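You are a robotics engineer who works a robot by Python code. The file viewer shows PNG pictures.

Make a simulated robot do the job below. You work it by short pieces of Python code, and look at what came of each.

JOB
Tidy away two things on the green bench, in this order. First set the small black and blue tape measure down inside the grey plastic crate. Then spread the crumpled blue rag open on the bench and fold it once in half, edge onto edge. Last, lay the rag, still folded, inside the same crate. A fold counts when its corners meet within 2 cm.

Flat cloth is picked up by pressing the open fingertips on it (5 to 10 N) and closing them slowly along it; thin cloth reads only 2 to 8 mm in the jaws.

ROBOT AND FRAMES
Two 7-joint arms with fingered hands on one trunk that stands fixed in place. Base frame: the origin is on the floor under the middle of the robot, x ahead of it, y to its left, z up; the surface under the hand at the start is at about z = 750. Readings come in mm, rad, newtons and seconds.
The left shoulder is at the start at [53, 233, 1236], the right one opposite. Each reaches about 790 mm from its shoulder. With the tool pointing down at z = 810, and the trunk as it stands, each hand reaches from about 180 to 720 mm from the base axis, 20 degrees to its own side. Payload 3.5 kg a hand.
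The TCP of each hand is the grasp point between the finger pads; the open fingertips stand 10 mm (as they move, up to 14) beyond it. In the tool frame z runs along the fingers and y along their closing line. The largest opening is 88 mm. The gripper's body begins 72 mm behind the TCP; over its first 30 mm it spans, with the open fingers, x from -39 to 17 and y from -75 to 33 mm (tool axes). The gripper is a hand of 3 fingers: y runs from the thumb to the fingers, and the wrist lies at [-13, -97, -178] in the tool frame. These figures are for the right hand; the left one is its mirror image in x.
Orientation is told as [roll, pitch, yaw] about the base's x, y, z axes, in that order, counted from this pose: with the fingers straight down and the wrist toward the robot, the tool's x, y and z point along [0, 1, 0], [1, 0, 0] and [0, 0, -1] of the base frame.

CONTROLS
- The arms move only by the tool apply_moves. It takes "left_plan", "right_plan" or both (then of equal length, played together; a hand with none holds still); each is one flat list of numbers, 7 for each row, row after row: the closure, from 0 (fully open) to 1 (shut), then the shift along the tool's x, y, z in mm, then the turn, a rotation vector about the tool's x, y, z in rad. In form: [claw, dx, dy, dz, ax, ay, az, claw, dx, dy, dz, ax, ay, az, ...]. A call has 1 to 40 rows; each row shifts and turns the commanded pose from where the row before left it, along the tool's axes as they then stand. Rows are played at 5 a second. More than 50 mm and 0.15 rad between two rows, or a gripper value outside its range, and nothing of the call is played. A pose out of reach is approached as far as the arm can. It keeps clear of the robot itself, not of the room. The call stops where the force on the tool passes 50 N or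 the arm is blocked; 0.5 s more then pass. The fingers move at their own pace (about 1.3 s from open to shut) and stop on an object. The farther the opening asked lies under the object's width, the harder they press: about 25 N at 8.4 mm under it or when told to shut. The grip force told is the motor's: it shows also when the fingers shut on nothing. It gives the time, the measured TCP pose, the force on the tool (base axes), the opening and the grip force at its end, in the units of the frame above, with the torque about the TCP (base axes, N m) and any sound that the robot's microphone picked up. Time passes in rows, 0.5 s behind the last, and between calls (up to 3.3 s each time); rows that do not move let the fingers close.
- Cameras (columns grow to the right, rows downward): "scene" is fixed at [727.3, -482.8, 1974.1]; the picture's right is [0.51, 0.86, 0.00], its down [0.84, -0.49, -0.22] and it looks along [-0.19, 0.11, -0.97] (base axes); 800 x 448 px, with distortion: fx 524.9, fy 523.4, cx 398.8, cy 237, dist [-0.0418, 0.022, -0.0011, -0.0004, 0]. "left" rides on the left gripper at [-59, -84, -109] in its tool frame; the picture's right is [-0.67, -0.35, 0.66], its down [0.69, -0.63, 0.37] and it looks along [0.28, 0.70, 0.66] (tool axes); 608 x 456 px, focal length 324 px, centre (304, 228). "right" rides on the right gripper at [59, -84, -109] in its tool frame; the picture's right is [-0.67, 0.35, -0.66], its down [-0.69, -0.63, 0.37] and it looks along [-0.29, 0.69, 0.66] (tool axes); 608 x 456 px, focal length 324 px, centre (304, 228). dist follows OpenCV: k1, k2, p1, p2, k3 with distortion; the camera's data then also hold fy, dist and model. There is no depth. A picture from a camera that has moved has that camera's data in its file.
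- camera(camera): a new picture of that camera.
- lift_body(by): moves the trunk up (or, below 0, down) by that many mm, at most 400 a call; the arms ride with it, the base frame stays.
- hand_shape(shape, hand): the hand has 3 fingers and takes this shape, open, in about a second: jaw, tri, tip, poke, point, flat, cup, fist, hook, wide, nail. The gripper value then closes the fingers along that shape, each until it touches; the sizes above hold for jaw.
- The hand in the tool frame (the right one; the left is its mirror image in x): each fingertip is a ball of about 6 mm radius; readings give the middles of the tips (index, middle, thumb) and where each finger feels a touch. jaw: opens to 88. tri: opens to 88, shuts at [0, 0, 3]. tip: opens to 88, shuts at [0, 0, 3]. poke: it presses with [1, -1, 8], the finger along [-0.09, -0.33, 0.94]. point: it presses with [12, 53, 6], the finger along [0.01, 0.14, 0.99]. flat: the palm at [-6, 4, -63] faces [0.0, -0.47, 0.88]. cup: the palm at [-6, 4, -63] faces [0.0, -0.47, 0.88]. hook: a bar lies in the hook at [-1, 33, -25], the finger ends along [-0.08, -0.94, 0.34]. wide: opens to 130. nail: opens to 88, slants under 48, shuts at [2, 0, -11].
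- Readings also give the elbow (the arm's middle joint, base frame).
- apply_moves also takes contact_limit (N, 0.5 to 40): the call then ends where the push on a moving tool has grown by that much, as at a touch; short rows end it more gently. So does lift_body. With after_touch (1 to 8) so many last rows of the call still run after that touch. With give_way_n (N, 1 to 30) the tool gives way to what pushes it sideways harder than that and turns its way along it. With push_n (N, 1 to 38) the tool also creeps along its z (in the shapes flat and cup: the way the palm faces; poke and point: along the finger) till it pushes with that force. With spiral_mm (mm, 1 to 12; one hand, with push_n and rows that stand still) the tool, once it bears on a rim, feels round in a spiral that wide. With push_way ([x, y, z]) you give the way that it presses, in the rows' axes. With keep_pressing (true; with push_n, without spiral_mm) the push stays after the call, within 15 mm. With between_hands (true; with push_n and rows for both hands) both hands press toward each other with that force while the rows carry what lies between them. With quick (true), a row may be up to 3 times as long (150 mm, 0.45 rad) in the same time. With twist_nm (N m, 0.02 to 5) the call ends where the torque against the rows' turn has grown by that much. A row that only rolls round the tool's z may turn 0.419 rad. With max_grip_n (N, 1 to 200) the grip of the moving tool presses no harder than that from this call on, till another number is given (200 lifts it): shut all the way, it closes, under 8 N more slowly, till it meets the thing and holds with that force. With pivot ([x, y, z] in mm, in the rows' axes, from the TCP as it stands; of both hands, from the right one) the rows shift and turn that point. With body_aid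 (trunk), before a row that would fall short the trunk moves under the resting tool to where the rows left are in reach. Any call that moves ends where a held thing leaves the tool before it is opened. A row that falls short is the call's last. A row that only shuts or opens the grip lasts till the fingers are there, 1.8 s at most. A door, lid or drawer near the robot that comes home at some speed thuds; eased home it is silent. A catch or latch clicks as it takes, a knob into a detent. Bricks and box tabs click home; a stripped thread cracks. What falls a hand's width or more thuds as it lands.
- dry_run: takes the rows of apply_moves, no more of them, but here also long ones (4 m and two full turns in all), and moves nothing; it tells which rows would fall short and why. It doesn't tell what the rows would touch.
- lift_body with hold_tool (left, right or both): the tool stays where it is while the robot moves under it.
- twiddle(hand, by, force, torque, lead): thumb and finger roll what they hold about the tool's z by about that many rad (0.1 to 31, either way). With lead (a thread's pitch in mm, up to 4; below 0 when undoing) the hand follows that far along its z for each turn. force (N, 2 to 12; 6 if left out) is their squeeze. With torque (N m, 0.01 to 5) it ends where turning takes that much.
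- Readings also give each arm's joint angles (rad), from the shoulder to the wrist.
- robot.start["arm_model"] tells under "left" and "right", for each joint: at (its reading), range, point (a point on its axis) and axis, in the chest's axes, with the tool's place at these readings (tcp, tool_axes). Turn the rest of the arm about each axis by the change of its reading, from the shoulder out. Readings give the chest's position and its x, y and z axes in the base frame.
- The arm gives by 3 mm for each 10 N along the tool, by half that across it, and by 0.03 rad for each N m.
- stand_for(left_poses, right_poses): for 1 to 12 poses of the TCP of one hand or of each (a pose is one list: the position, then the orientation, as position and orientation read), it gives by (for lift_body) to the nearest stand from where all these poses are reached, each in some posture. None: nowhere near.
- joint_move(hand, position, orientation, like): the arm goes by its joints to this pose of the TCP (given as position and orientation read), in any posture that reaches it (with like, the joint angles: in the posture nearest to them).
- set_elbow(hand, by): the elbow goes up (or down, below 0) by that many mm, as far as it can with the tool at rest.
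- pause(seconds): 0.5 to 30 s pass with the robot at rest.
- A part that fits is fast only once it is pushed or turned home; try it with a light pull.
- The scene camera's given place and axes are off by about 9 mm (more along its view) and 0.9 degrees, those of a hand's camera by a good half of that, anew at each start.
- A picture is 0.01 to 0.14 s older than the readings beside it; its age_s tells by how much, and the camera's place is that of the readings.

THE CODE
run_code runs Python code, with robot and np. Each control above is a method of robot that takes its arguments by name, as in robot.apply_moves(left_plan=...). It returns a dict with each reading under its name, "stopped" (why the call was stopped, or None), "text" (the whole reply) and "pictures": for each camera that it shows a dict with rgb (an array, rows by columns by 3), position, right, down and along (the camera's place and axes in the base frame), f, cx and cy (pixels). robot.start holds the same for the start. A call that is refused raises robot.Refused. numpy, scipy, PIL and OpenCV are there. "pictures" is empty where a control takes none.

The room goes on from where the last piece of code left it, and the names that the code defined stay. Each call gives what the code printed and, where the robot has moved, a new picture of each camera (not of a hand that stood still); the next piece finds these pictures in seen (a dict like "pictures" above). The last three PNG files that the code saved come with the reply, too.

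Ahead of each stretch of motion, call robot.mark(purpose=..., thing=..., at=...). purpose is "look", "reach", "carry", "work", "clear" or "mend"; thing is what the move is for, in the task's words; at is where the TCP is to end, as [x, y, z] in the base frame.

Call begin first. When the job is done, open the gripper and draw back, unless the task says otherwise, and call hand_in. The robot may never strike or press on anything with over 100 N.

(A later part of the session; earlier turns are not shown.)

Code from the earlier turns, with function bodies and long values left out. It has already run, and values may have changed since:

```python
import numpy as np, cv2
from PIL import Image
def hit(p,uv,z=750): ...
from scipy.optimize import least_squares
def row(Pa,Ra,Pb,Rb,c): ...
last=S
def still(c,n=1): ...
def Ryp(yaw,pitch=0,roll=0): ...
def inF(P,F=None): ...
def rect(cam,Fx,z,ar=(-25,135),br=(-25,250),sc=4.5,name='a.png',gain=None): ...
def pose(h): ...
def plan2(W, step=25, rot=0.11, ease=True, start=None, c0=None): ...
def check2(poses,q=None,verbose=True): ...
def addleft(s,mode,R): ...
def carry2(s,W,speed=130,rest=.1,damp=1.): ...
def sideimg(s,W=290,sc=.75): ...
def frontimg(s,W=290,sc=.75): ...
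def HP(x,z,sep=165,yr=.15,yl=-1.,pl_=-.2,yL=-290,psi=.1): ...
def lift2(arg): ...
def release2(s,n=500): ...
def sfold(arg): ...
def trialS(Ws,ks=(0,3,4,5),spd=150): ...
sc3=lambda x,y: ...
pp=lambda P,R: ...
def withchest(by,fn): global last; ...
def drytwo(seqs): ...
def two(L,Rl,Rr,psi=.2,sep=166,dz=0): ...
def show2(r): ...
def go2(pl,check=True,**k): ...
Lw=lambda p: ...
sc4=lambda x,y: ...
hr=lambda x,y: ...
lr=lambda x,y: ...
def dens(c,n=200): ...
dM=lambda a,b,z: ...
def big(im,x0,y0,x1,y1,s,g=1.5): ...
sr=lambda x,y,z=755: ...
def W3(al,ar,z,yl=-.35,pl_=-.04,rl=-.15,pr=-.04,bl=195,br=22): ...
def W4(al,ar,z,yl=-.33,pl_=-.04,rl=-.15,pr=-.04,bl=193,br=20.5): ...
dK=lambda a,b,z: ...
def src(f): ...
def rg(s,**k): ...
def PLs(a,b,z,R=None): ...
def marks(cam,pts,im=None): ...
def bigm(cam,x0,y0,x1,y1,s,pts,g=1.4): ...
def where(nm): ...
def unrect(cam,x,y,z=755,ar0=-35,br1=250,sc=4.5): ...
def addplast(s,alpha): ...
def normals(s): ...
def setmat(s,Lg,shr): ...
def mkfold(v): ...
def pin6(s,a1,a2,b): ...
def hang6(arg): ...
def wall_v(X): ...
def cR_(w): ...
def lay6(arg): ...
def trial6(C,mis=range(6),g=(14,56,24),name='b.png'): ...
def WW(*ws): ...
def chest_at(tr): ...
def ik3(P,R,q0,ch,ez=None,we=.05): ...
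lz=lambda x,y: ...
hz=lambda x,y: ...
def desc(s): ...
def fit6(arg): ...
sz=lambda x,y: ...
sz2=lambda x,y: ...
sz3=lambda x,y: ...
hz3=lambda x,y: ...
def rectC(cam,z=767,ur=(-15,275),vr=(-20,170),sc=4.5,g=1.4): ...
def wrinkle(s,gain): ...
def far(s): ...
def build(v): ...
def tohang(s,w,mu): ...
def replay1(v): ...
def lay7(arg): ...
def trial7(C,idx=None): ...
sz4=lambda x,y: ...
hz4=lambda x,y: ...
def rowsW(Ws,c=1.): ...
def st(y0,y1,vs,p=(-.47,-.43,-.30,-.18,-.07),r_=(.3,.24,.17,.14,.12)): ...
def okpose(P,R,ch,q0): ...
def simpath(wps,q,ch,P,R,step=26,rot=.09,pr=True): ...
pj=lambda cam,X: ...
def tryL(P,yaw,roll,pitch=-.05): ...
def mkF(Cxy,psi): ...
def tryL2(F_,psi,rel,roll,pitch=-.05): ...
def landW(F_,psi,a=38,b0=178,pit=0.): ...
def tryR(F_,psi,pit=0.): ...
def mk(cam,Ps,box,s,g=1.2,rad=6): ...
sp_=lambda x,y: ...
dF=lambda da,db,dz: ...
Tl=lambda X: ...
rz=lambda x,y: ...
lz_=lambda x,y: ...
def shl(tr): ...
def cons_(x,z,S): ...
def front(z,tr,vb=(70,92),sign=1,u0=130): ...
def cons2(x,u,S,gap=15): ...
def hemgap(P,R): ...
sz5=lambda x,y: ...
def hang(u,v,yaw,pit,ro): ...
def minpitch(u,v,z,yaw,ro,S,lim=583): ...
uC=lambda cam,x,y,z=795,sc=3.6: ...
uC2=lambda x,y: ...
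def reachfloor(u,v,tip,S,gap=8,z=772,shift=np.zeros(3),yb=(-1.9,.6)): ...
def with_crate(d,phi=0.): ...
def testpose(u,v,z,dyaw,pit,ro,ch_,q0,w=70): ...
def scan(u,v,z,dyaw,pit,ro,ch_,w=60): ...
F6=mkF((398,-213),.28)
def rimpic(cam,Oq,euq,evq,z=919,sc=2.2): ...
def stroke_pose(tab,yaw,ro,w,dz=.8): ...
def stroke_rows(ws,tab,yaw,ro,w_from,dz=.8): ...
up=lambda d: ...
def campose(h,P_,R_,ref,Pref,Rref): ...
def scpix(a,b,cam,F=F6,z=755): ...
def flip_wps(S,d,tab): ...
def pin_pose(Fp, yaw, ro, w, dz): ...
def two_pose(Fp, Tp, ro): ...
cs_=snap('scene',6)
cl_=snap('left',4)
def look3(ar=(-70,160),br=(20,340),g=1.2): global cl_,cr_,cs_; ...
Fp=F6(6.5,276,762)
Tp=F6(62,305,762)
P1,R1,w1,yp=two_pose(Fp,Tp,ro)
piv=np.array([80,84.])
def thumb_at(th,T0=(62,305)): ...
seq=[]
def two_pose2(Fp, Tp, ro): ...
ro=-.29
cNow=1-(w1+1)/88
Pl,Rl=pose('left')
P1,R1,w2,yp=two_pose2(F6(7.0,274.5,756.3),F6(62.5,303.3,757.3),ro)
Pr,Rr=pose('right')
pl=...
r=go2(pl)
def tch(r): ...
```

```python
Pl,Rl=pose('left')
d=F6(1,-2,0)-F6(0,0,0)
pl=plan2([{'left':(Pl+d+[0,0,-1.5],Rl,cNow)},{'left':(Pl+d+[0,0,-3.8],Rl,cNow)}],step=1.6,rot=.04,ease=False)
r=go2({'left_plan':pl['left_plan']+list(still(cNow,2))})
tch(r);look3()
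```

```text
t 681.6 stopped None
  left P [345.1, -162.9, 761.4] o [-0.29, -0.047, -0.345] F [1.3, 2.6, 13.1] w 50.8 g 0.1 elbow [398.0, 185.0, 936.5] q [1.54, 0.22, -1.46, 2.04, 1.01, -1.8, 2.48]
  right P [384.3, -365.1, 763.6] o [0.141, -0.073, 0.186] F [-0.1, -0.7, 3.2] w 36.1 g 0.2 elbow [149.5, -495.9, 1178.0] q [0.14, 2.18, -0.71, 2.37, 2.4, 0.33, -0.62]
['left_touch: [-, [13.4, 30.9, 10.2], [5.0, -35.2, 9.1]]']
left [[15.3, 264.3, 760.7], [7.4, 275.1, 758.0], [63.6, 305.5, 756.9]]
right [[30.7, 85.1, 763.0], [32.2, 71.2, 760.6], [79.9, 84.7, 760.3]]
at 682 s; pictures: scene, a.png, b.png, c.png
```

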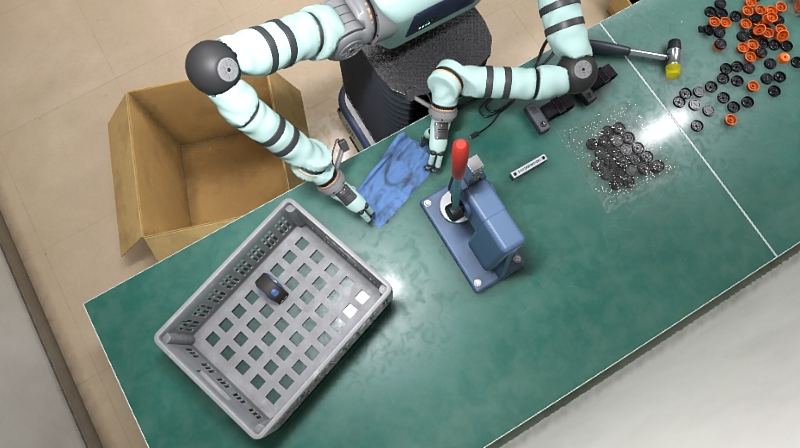

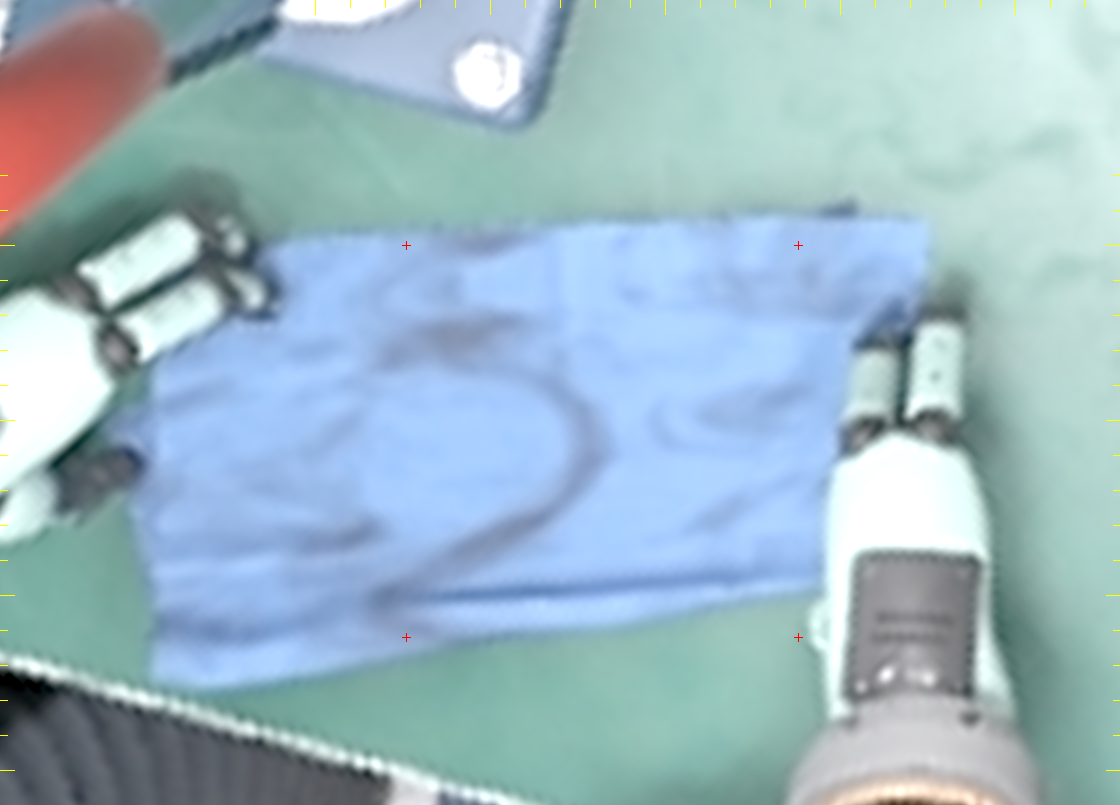

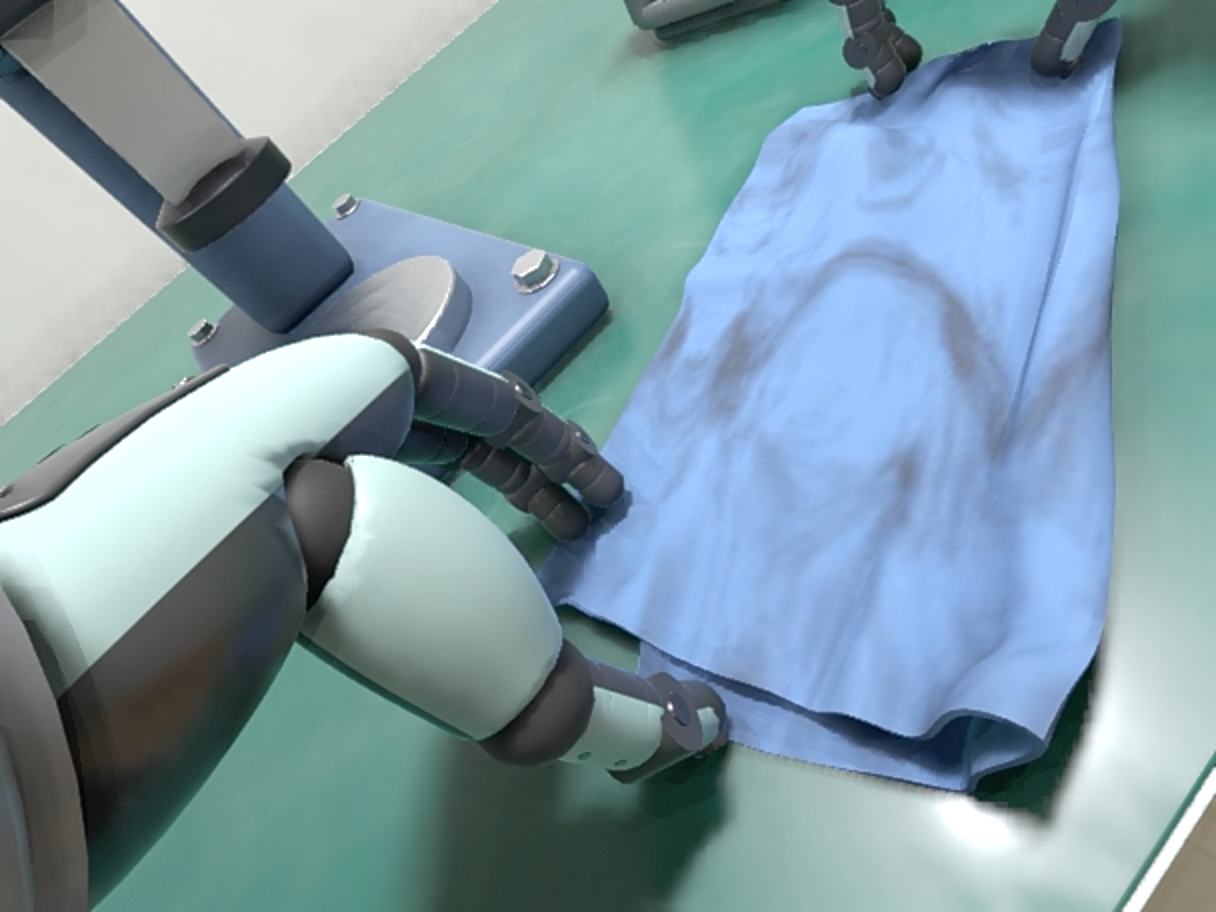

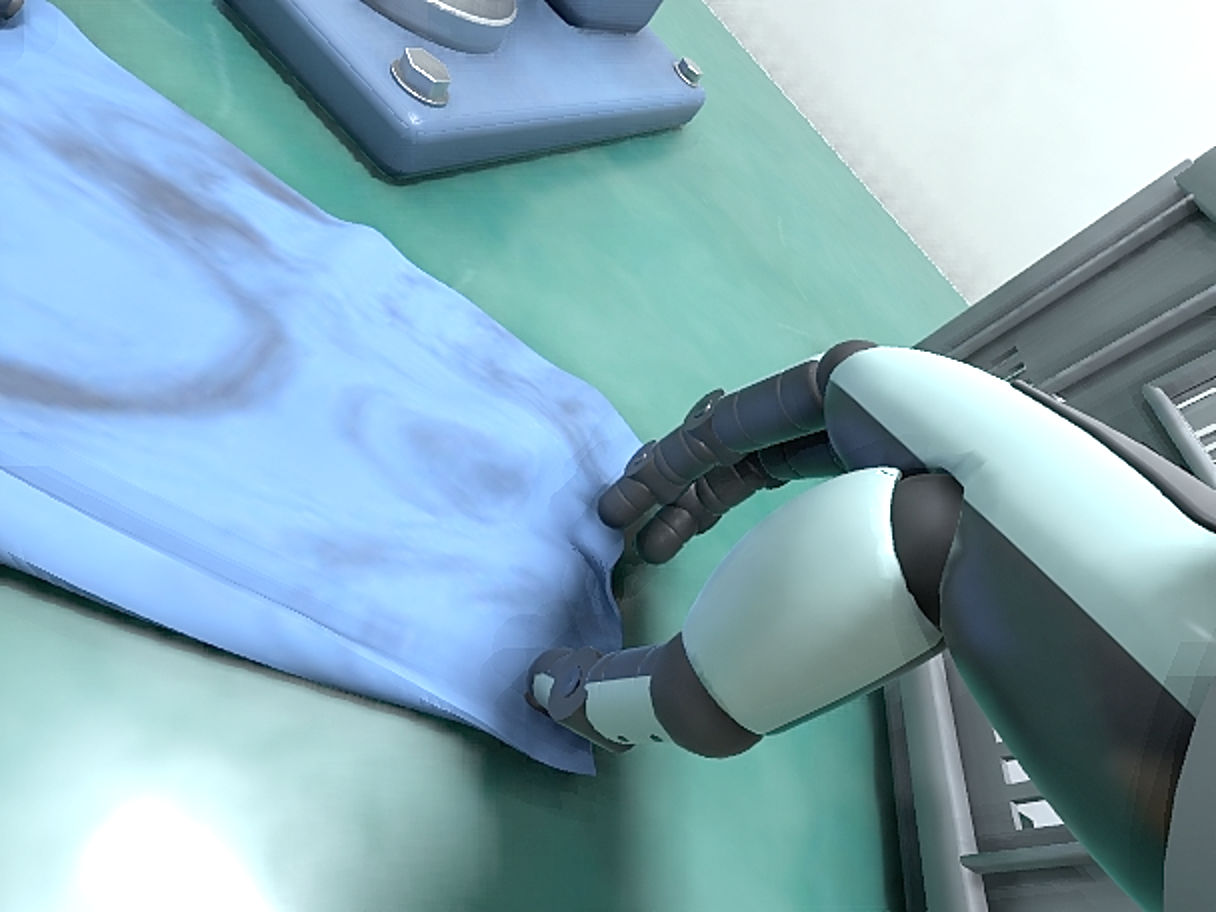

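```python
def stroke(ths,Fq,T0,zF,zT,lift0=0.):
    ps=[]
    for i,th in enumerate(ths):
        t=thumb_at(th,T0);P_,R_,w_,yp=two_pose2(F6(Fq[0],Fq[1],zF),F6(t[0],t[1],zT),ro)
        ps.append((P_+[0,0,lift0 if i else 0],R_,w_))
    rows=[]
    for (Pa,Ra,wa),(Pb,Rb,wb) in zip(ps[:-1],ps[1:]): rows+=list(row(Pa,Ra,Pb,Rb,float(1-(wb+.5)/88)))
    return [float(x) for x in rows],ps
rows,ps=stroke(np.linspace(0,.096,7),(7.4,275.1),(63.6,305.5),758.0,757.4,1.1)
print([round(p[2],1) for p in ps])
robot.mark(purpose='work',thing='blue rag',at=ps[-1][0].round().tolist())
r=go2({'left_plan':rows});tch(r);look3()
```

```text
[np.float64(51.2), np.float64(47.9), np.float64(44.6), np.float64(41.4), np.float64(38.1), np.float64(34.9), np.float64(31.7)]
t 683.3 stopped None
  left P [355.5, -162.4, 760.4] o [-0.295, -0.087, -0.573] F [0.3, -0.8, 9.2] w 29.7 g 0.1 elbow [404.3, 215.8, 948.0] q [1.55, 0.33, -1.48, 2.05, 0.88, -1.48, 2.15]
  right P [384.4, -365.7, 763.5] o [0.141, -0.073, 0.186] F [-0.1, -0.3, 2.4] w 36.1 g 0.1 elbow [149.5, -495.9, 1178.0] q [0.15, 2.18, -0.71, 2.37, 2.4, 0.33, -0.62]
['left_touch: [-, -, [2.8, -20.4, 8.8]]']
left [[16.6, 264.2, 762.1], [7.8, 273.9, 757.2], [41.5, 296.9, 758.0]]
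right [[30.7, 84.5, 762.9], [32.3, 70.6, 760.5], [80.0, 84.1, 760.2]]
at 684 s; pictures: scene, left, a.png, b.png, c.png
```

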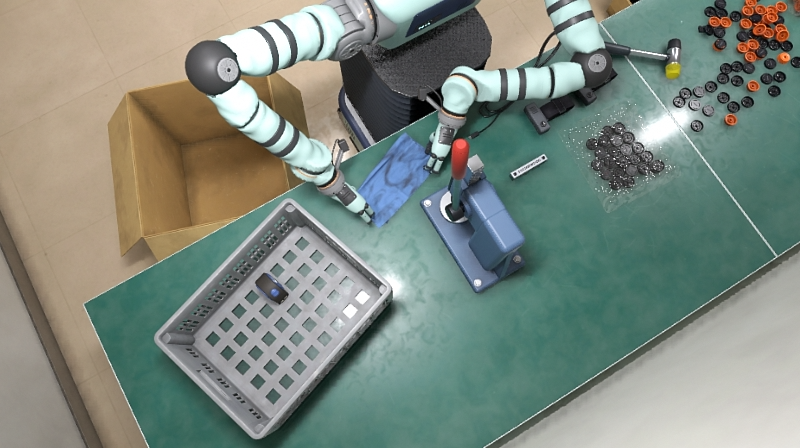

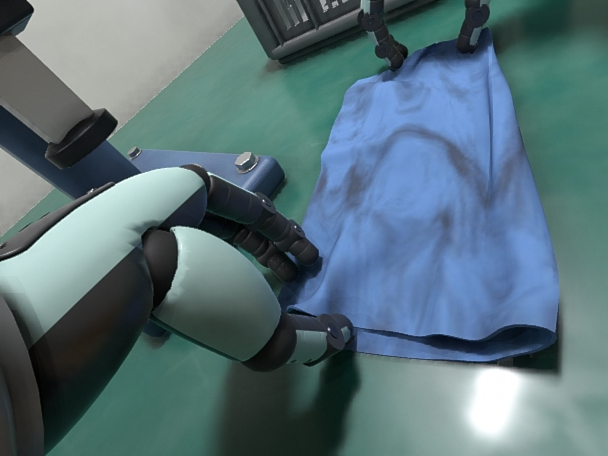

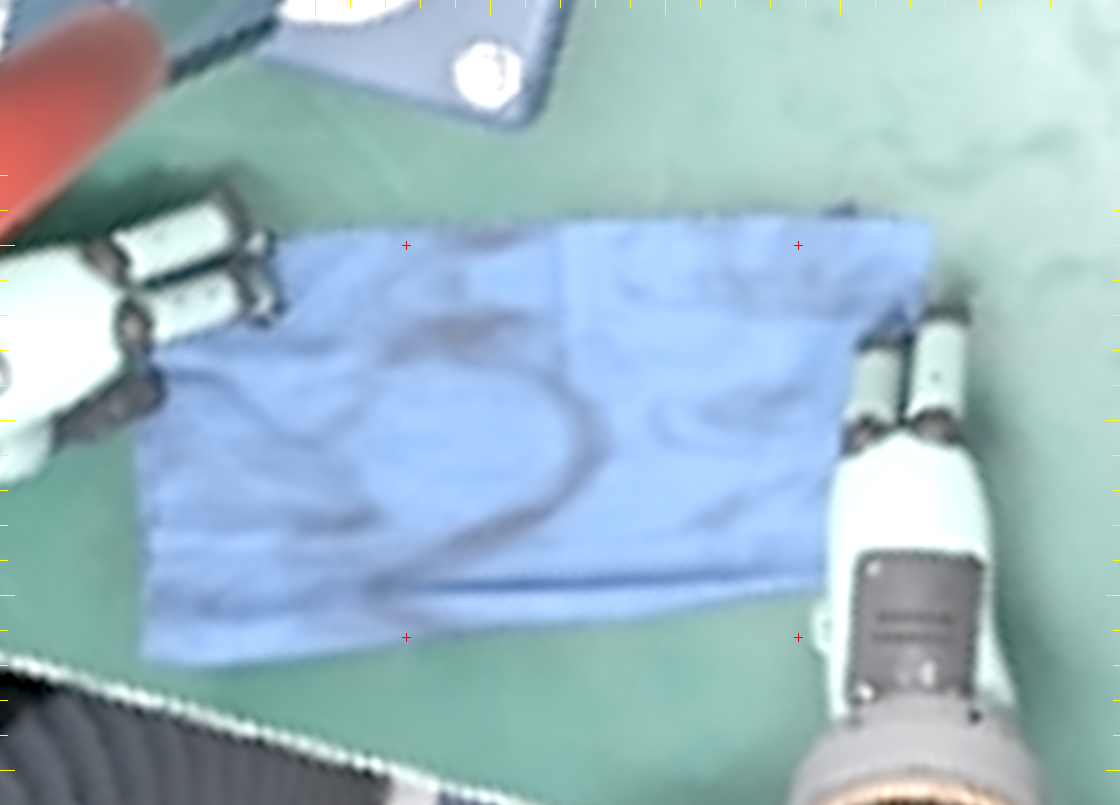

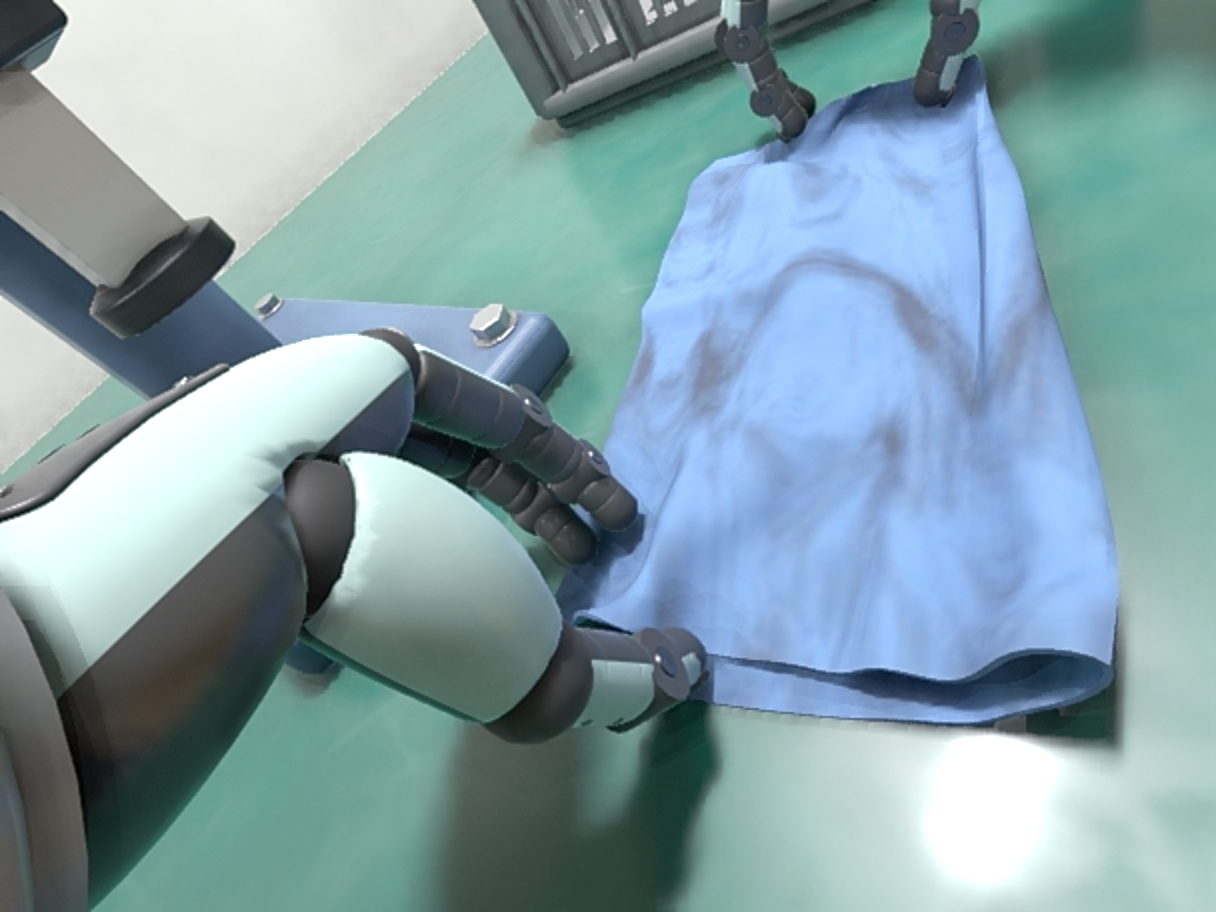

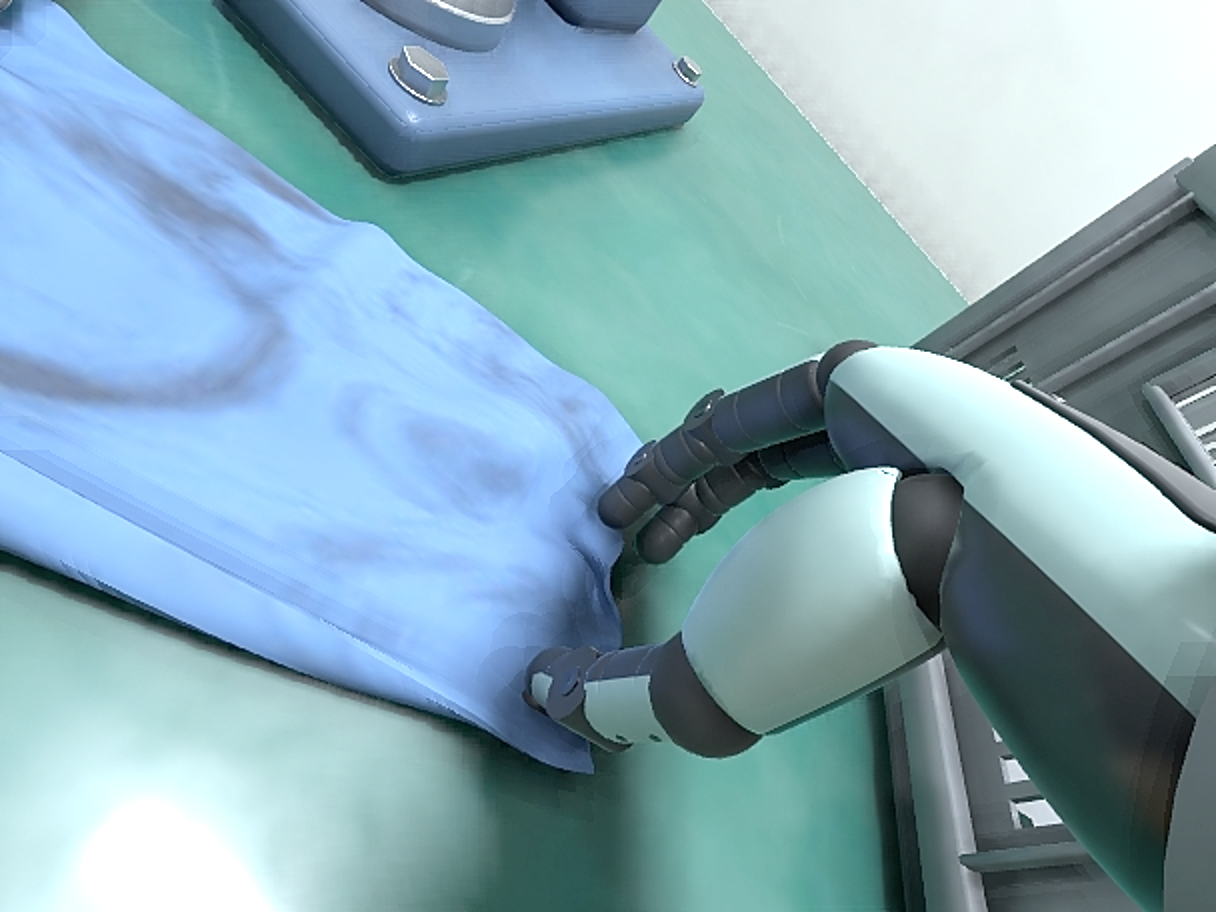

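```python
Image.fromarray(big(cl_['rgb'],250,240,430,380,6,1.5)).save('b.png')
rect(cl_,F6,753,ar=(-30,150),br=(200,340),sc=5,name='a.png')
rect(cs_,F6,753,ar=(-30,150),br=(200,340),sc=5,name='c.png')
print(last['left_fingertips'])
```

```text
[[-5.2, 22.0, 1.8], [8.6, 20.1, 2.6], [-2.5, -19.2, 1.5]]
at 684 s; pictures: b.png, a.png, c.png
```

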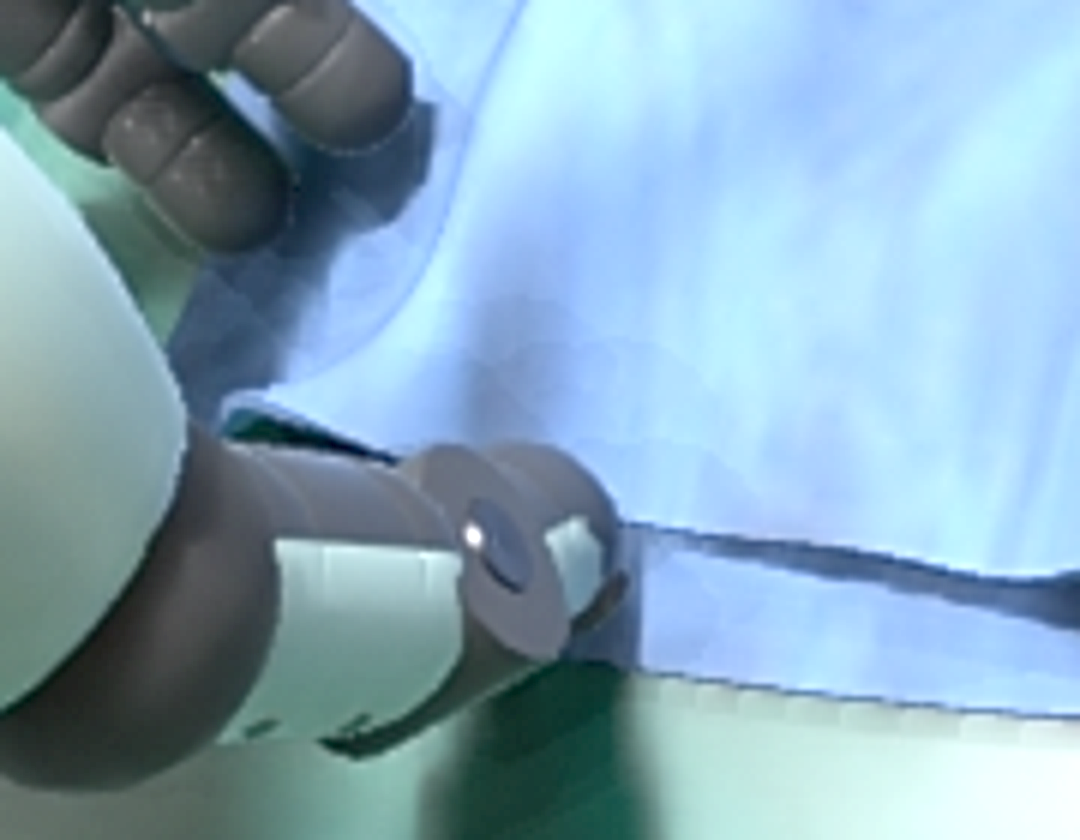

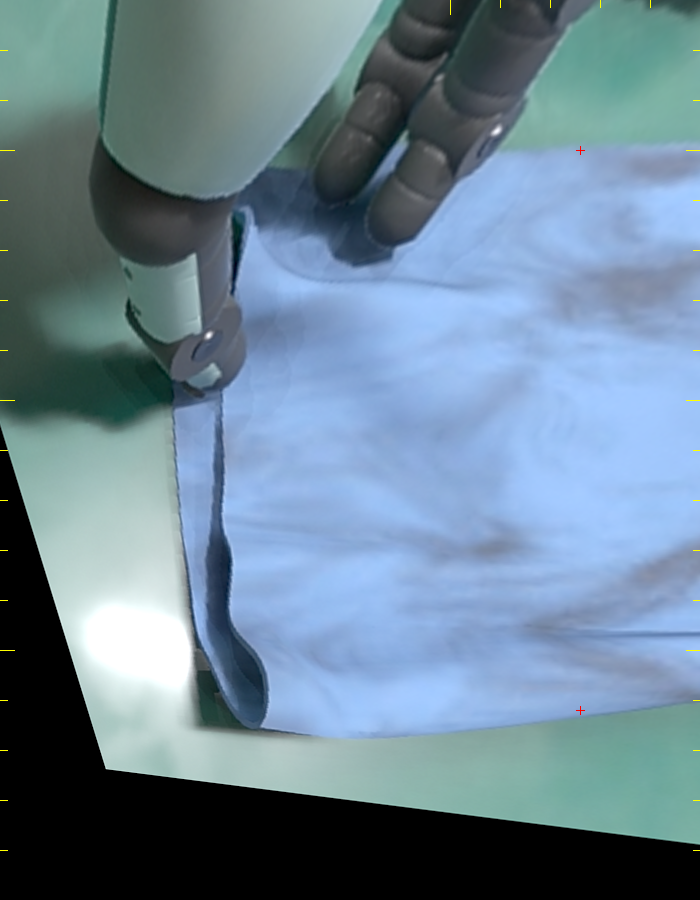

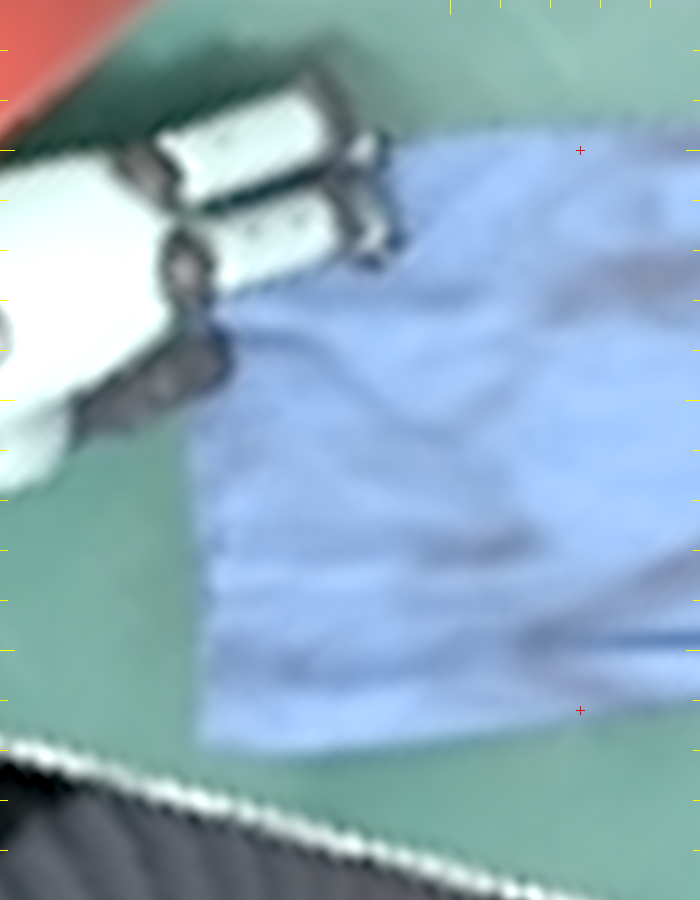

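```python
def tipmove(seq,cofs=.5):
    # seq: list of (Fp,Tp) in F6 coords; first is the model of the present commanded pose
    ps=[two_pose2(F6(*f),F6(*t),ro)[:3] for f,t in seq];rows=[]
    for (Pa,Ra,wa),(Pb,Rb,wb) in zip(ps[:-1],ps[1:]): rows+=list(row(Pa,Ra,Pb,Rb,float(1-(wb+cofs)/88)))
    print('w',[round(float(p[2]),1) for p in ps]);tipmove.ps=ps
    return [float(x) for x in rows]
t0=thumb_at(.096,(63.6,305.5));print(t0)
f0=(7.4,275.1,759.1);t0=(t0[0],t0[1],758.5)
seq=[(f0,t0),((7.4,275.1,759.3),(t0[0],t0[1],761.5)),((7.4,275.1,759.3),(t0[0],t0[1],764.5)),((7.4,275.1,759.3),(t0[0]-1,t0[1]+1.5,764.5))]
rows=tipmove(seq);cK=rows[-7]
rows=np.array(rows).reshape(-1,7);rows[:,0]=1-(ps[-1][2]+.5)/88;cK=rows[0,0]
robot.mark(purpose='work',thing='blue rag',at=tipmove.ps[-1][0].round().tolist())
r=go2({'left_plan':[float(x) for x in rows.ravel()]+list(still(cK,1))});tch(r);look3();print(last['left_fingertips'])
```

```text
[ 42.44 302.91]
w [31.7, 31.8, 32.0, 32.2]
t 684.9 stopped None
  left P [357.2, -162.3, 762.2] o [-0.296, 0.043, -0.616] F [0.4, -0.3, 4.0] w 22.2 g 1.6 elbow [410.1, 213.2, 966.5] q [1.62, 0.34, -1.46, 1.99, 1.07, -1.37, 2.03]
  right P [384.5, -365.6, 764.0] o [0.141, -0.073, 0.186] F [-1.1, 1.5, 3.9] w 34.6 g 0.1 elbow [153.9, -495.9, 1178.3] q [0.15, 2.19, -0.72, 2.37, 2.4, 0.33, -0.62]
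[]
left [[21.1, 270.0, 761.0], [9.4, 278.1, 757.7], [33.8, 294.3, 762.2]]
right [[30.6, 84.6, 763.4], [32.1, 70.6, 761.0], [78.3, 84.4, 759.2]]
[[-5.1, 13.5, 2.2], [9.4, 14.6, 1.2], [-0.1, -13.4, 0.6]]
at 685 s; pictures: scene, left, a.png, b.png, c.png
```

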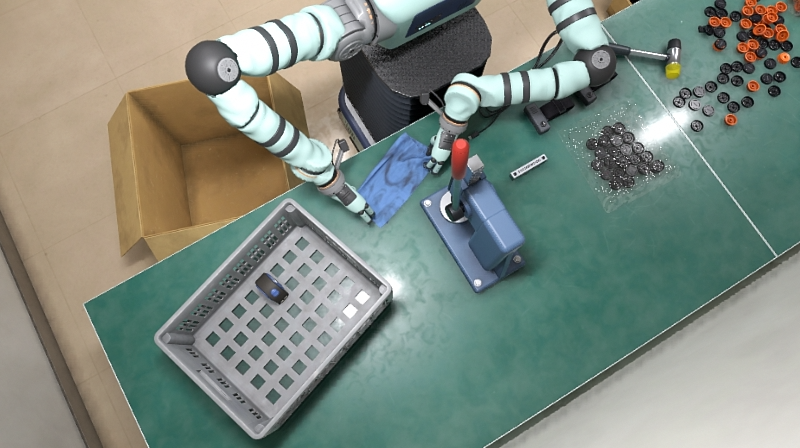

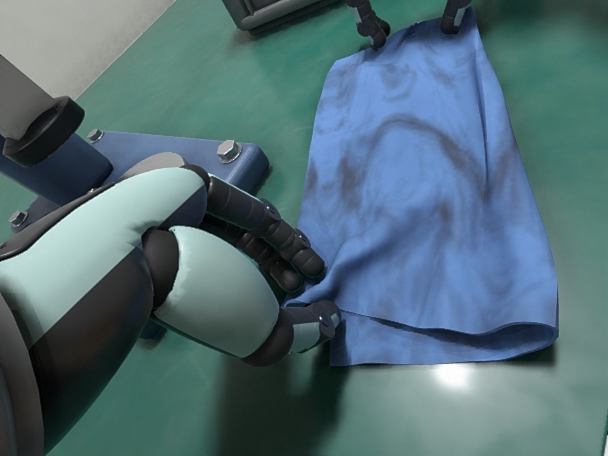

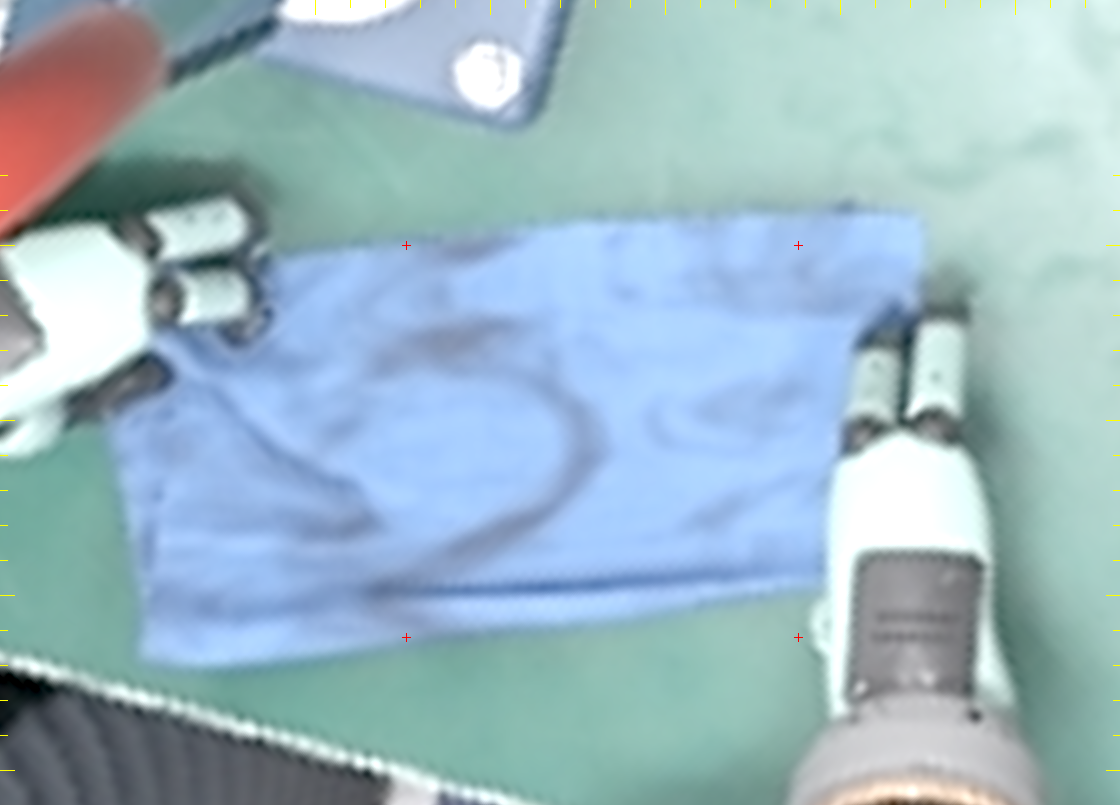

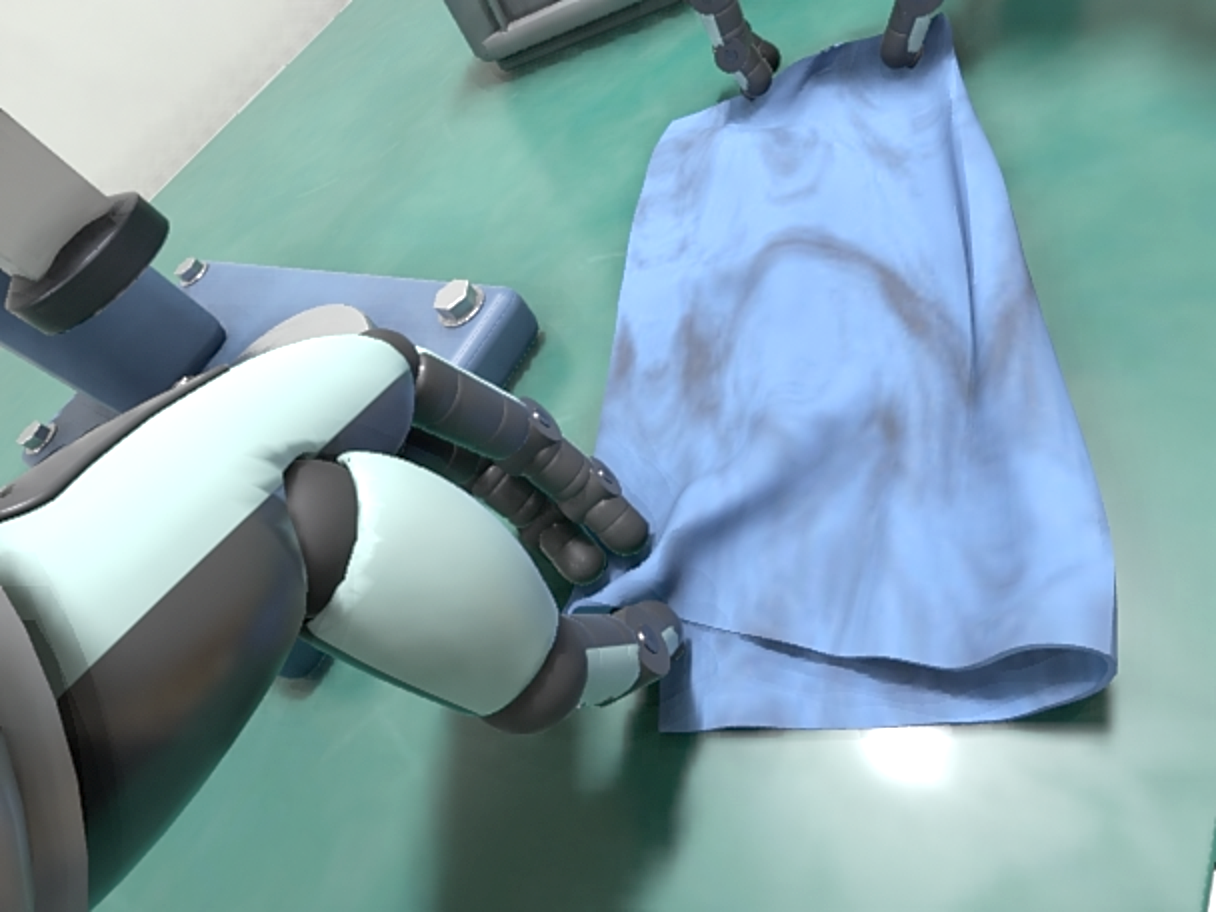

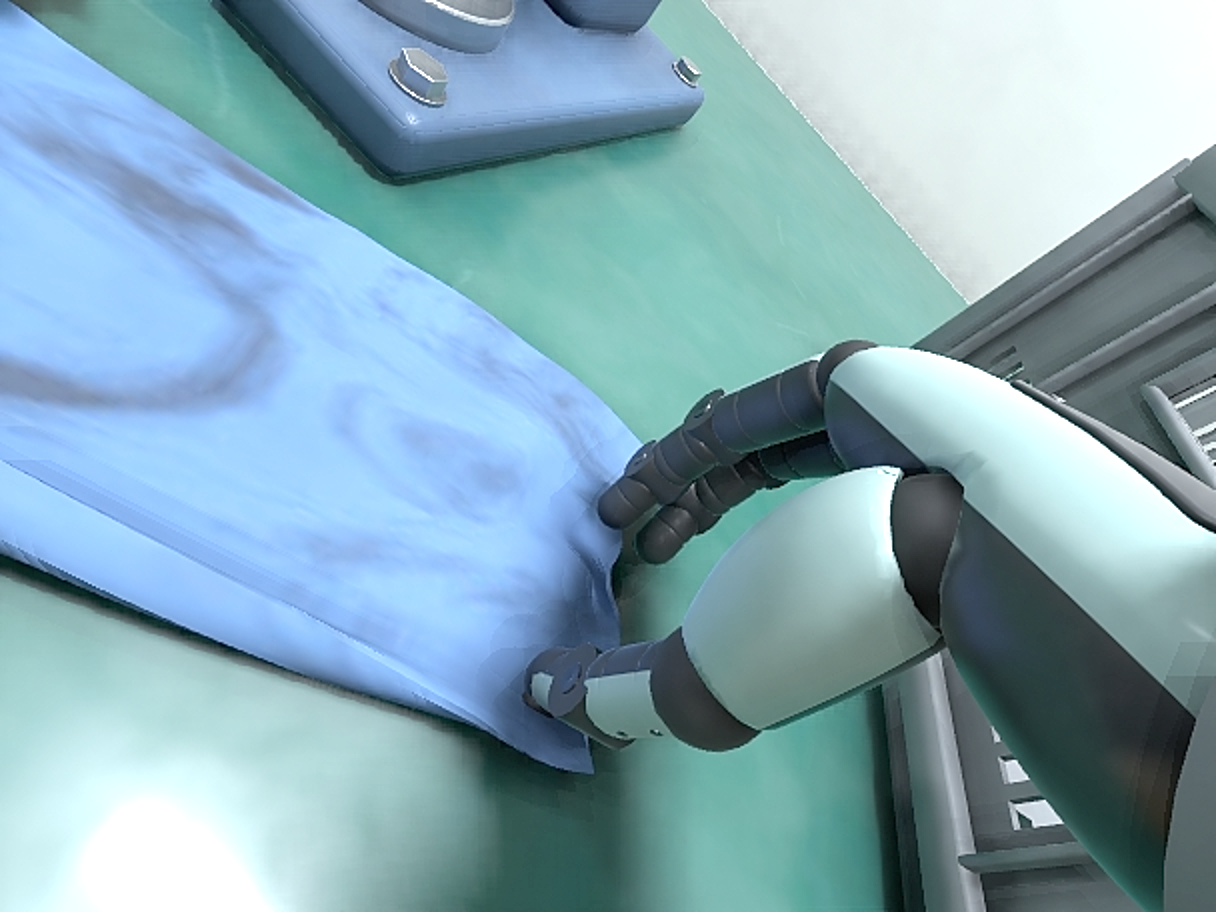

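```python
print('B',inF(hit(cl_,(330,365),752),F6))
ro=-.29
Pl,Rl=pose('left')
P1,R1,w2,yp=two_pose2(F6(12,273,763.5),F6(56,304,763.0),ro);print(inF(P1,F6),w2,yp)
cO=1-(w2+1.5)/88
pl=plan2([{'left':(Pl+[0,0,7],Rl,1-28/88)},{'left':(P1+[0,0,3],R1,cO)},{'left':(P1,R1,cO)}],step=4,rot=.07,ease=False,c0={'left':1-28/88});check2(plan2.poses)
robot.mark(purpose='mend',thing='blue rag',at=P1.round().tolist())
r=go2({'left_plan':pl['left_plan']+list(still(cO,1))});tch(r);look3();print(last['left_fingertips'])
rect(cl_,F6,753,ar=(-30,150),br=(200,340),sc=5,name='c.png');
```

```text
B [ 39.2 311.4 752. ]
[ 36.5 286.  766.9] 40.96461082647542 [-0.5  -0.09]
ik,Lpress,Robst,LR [(0, 34, 43, 158), (0, 34, 43, 158), (0, 37, 43, 157), (0, 43, 43, 156), (0, 47, 43, 153), (0, 47, 43, 155)] 
 elbows {'left': [406.0, 201.0, 948.0], 'right': [154.0, -496.0, 1178.0]} {'left': [1.58, 0.28, -1.5, 2.07, 0.93, -1.61, 2.31], 'right': [0.15, 2.19, -0.72, 2.37, 2.4, 0.33, -0.62]}
t 686.7 stopped None
  left P [345.2, -163.6, 765.3] o [-0.293, -0.082, -0.498] F [-0.9, -0.6, 0.3] w 40.9 g 0.0 elbow [405.9, 201.7, 951.6] q [1.58, 0.29, -1.5, 2.08, 0.93, -1.61, 2.31]
  right P [384.7, -365.6, 763.5] o [0.141, -0.073, 0.186] F [-0.2, 0.6, 2.3] w 36.3 g 0.0 elbow [151.1, -496.4, 1175.0] q [0.15, 2.19, -0.72, 2.37, 2.4, 0.33, -0.62]
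[]
left [[21.5, 263.2, 766.6], [12.4, 271.4, 761.3], [57.3, 304.8, 760.6]]
right [[30.4, 84.5, 762.9], [32.0, 70.6, 760.5], [80.4, 83.6, 759.4]]
[[-4.9, 27.2, 2.4], [8.4, 27.5, 4.0], [-0.1, -27.8, 2.6]]
at 687 s; pictures: scene, left, a.png, b.png, c.png
```

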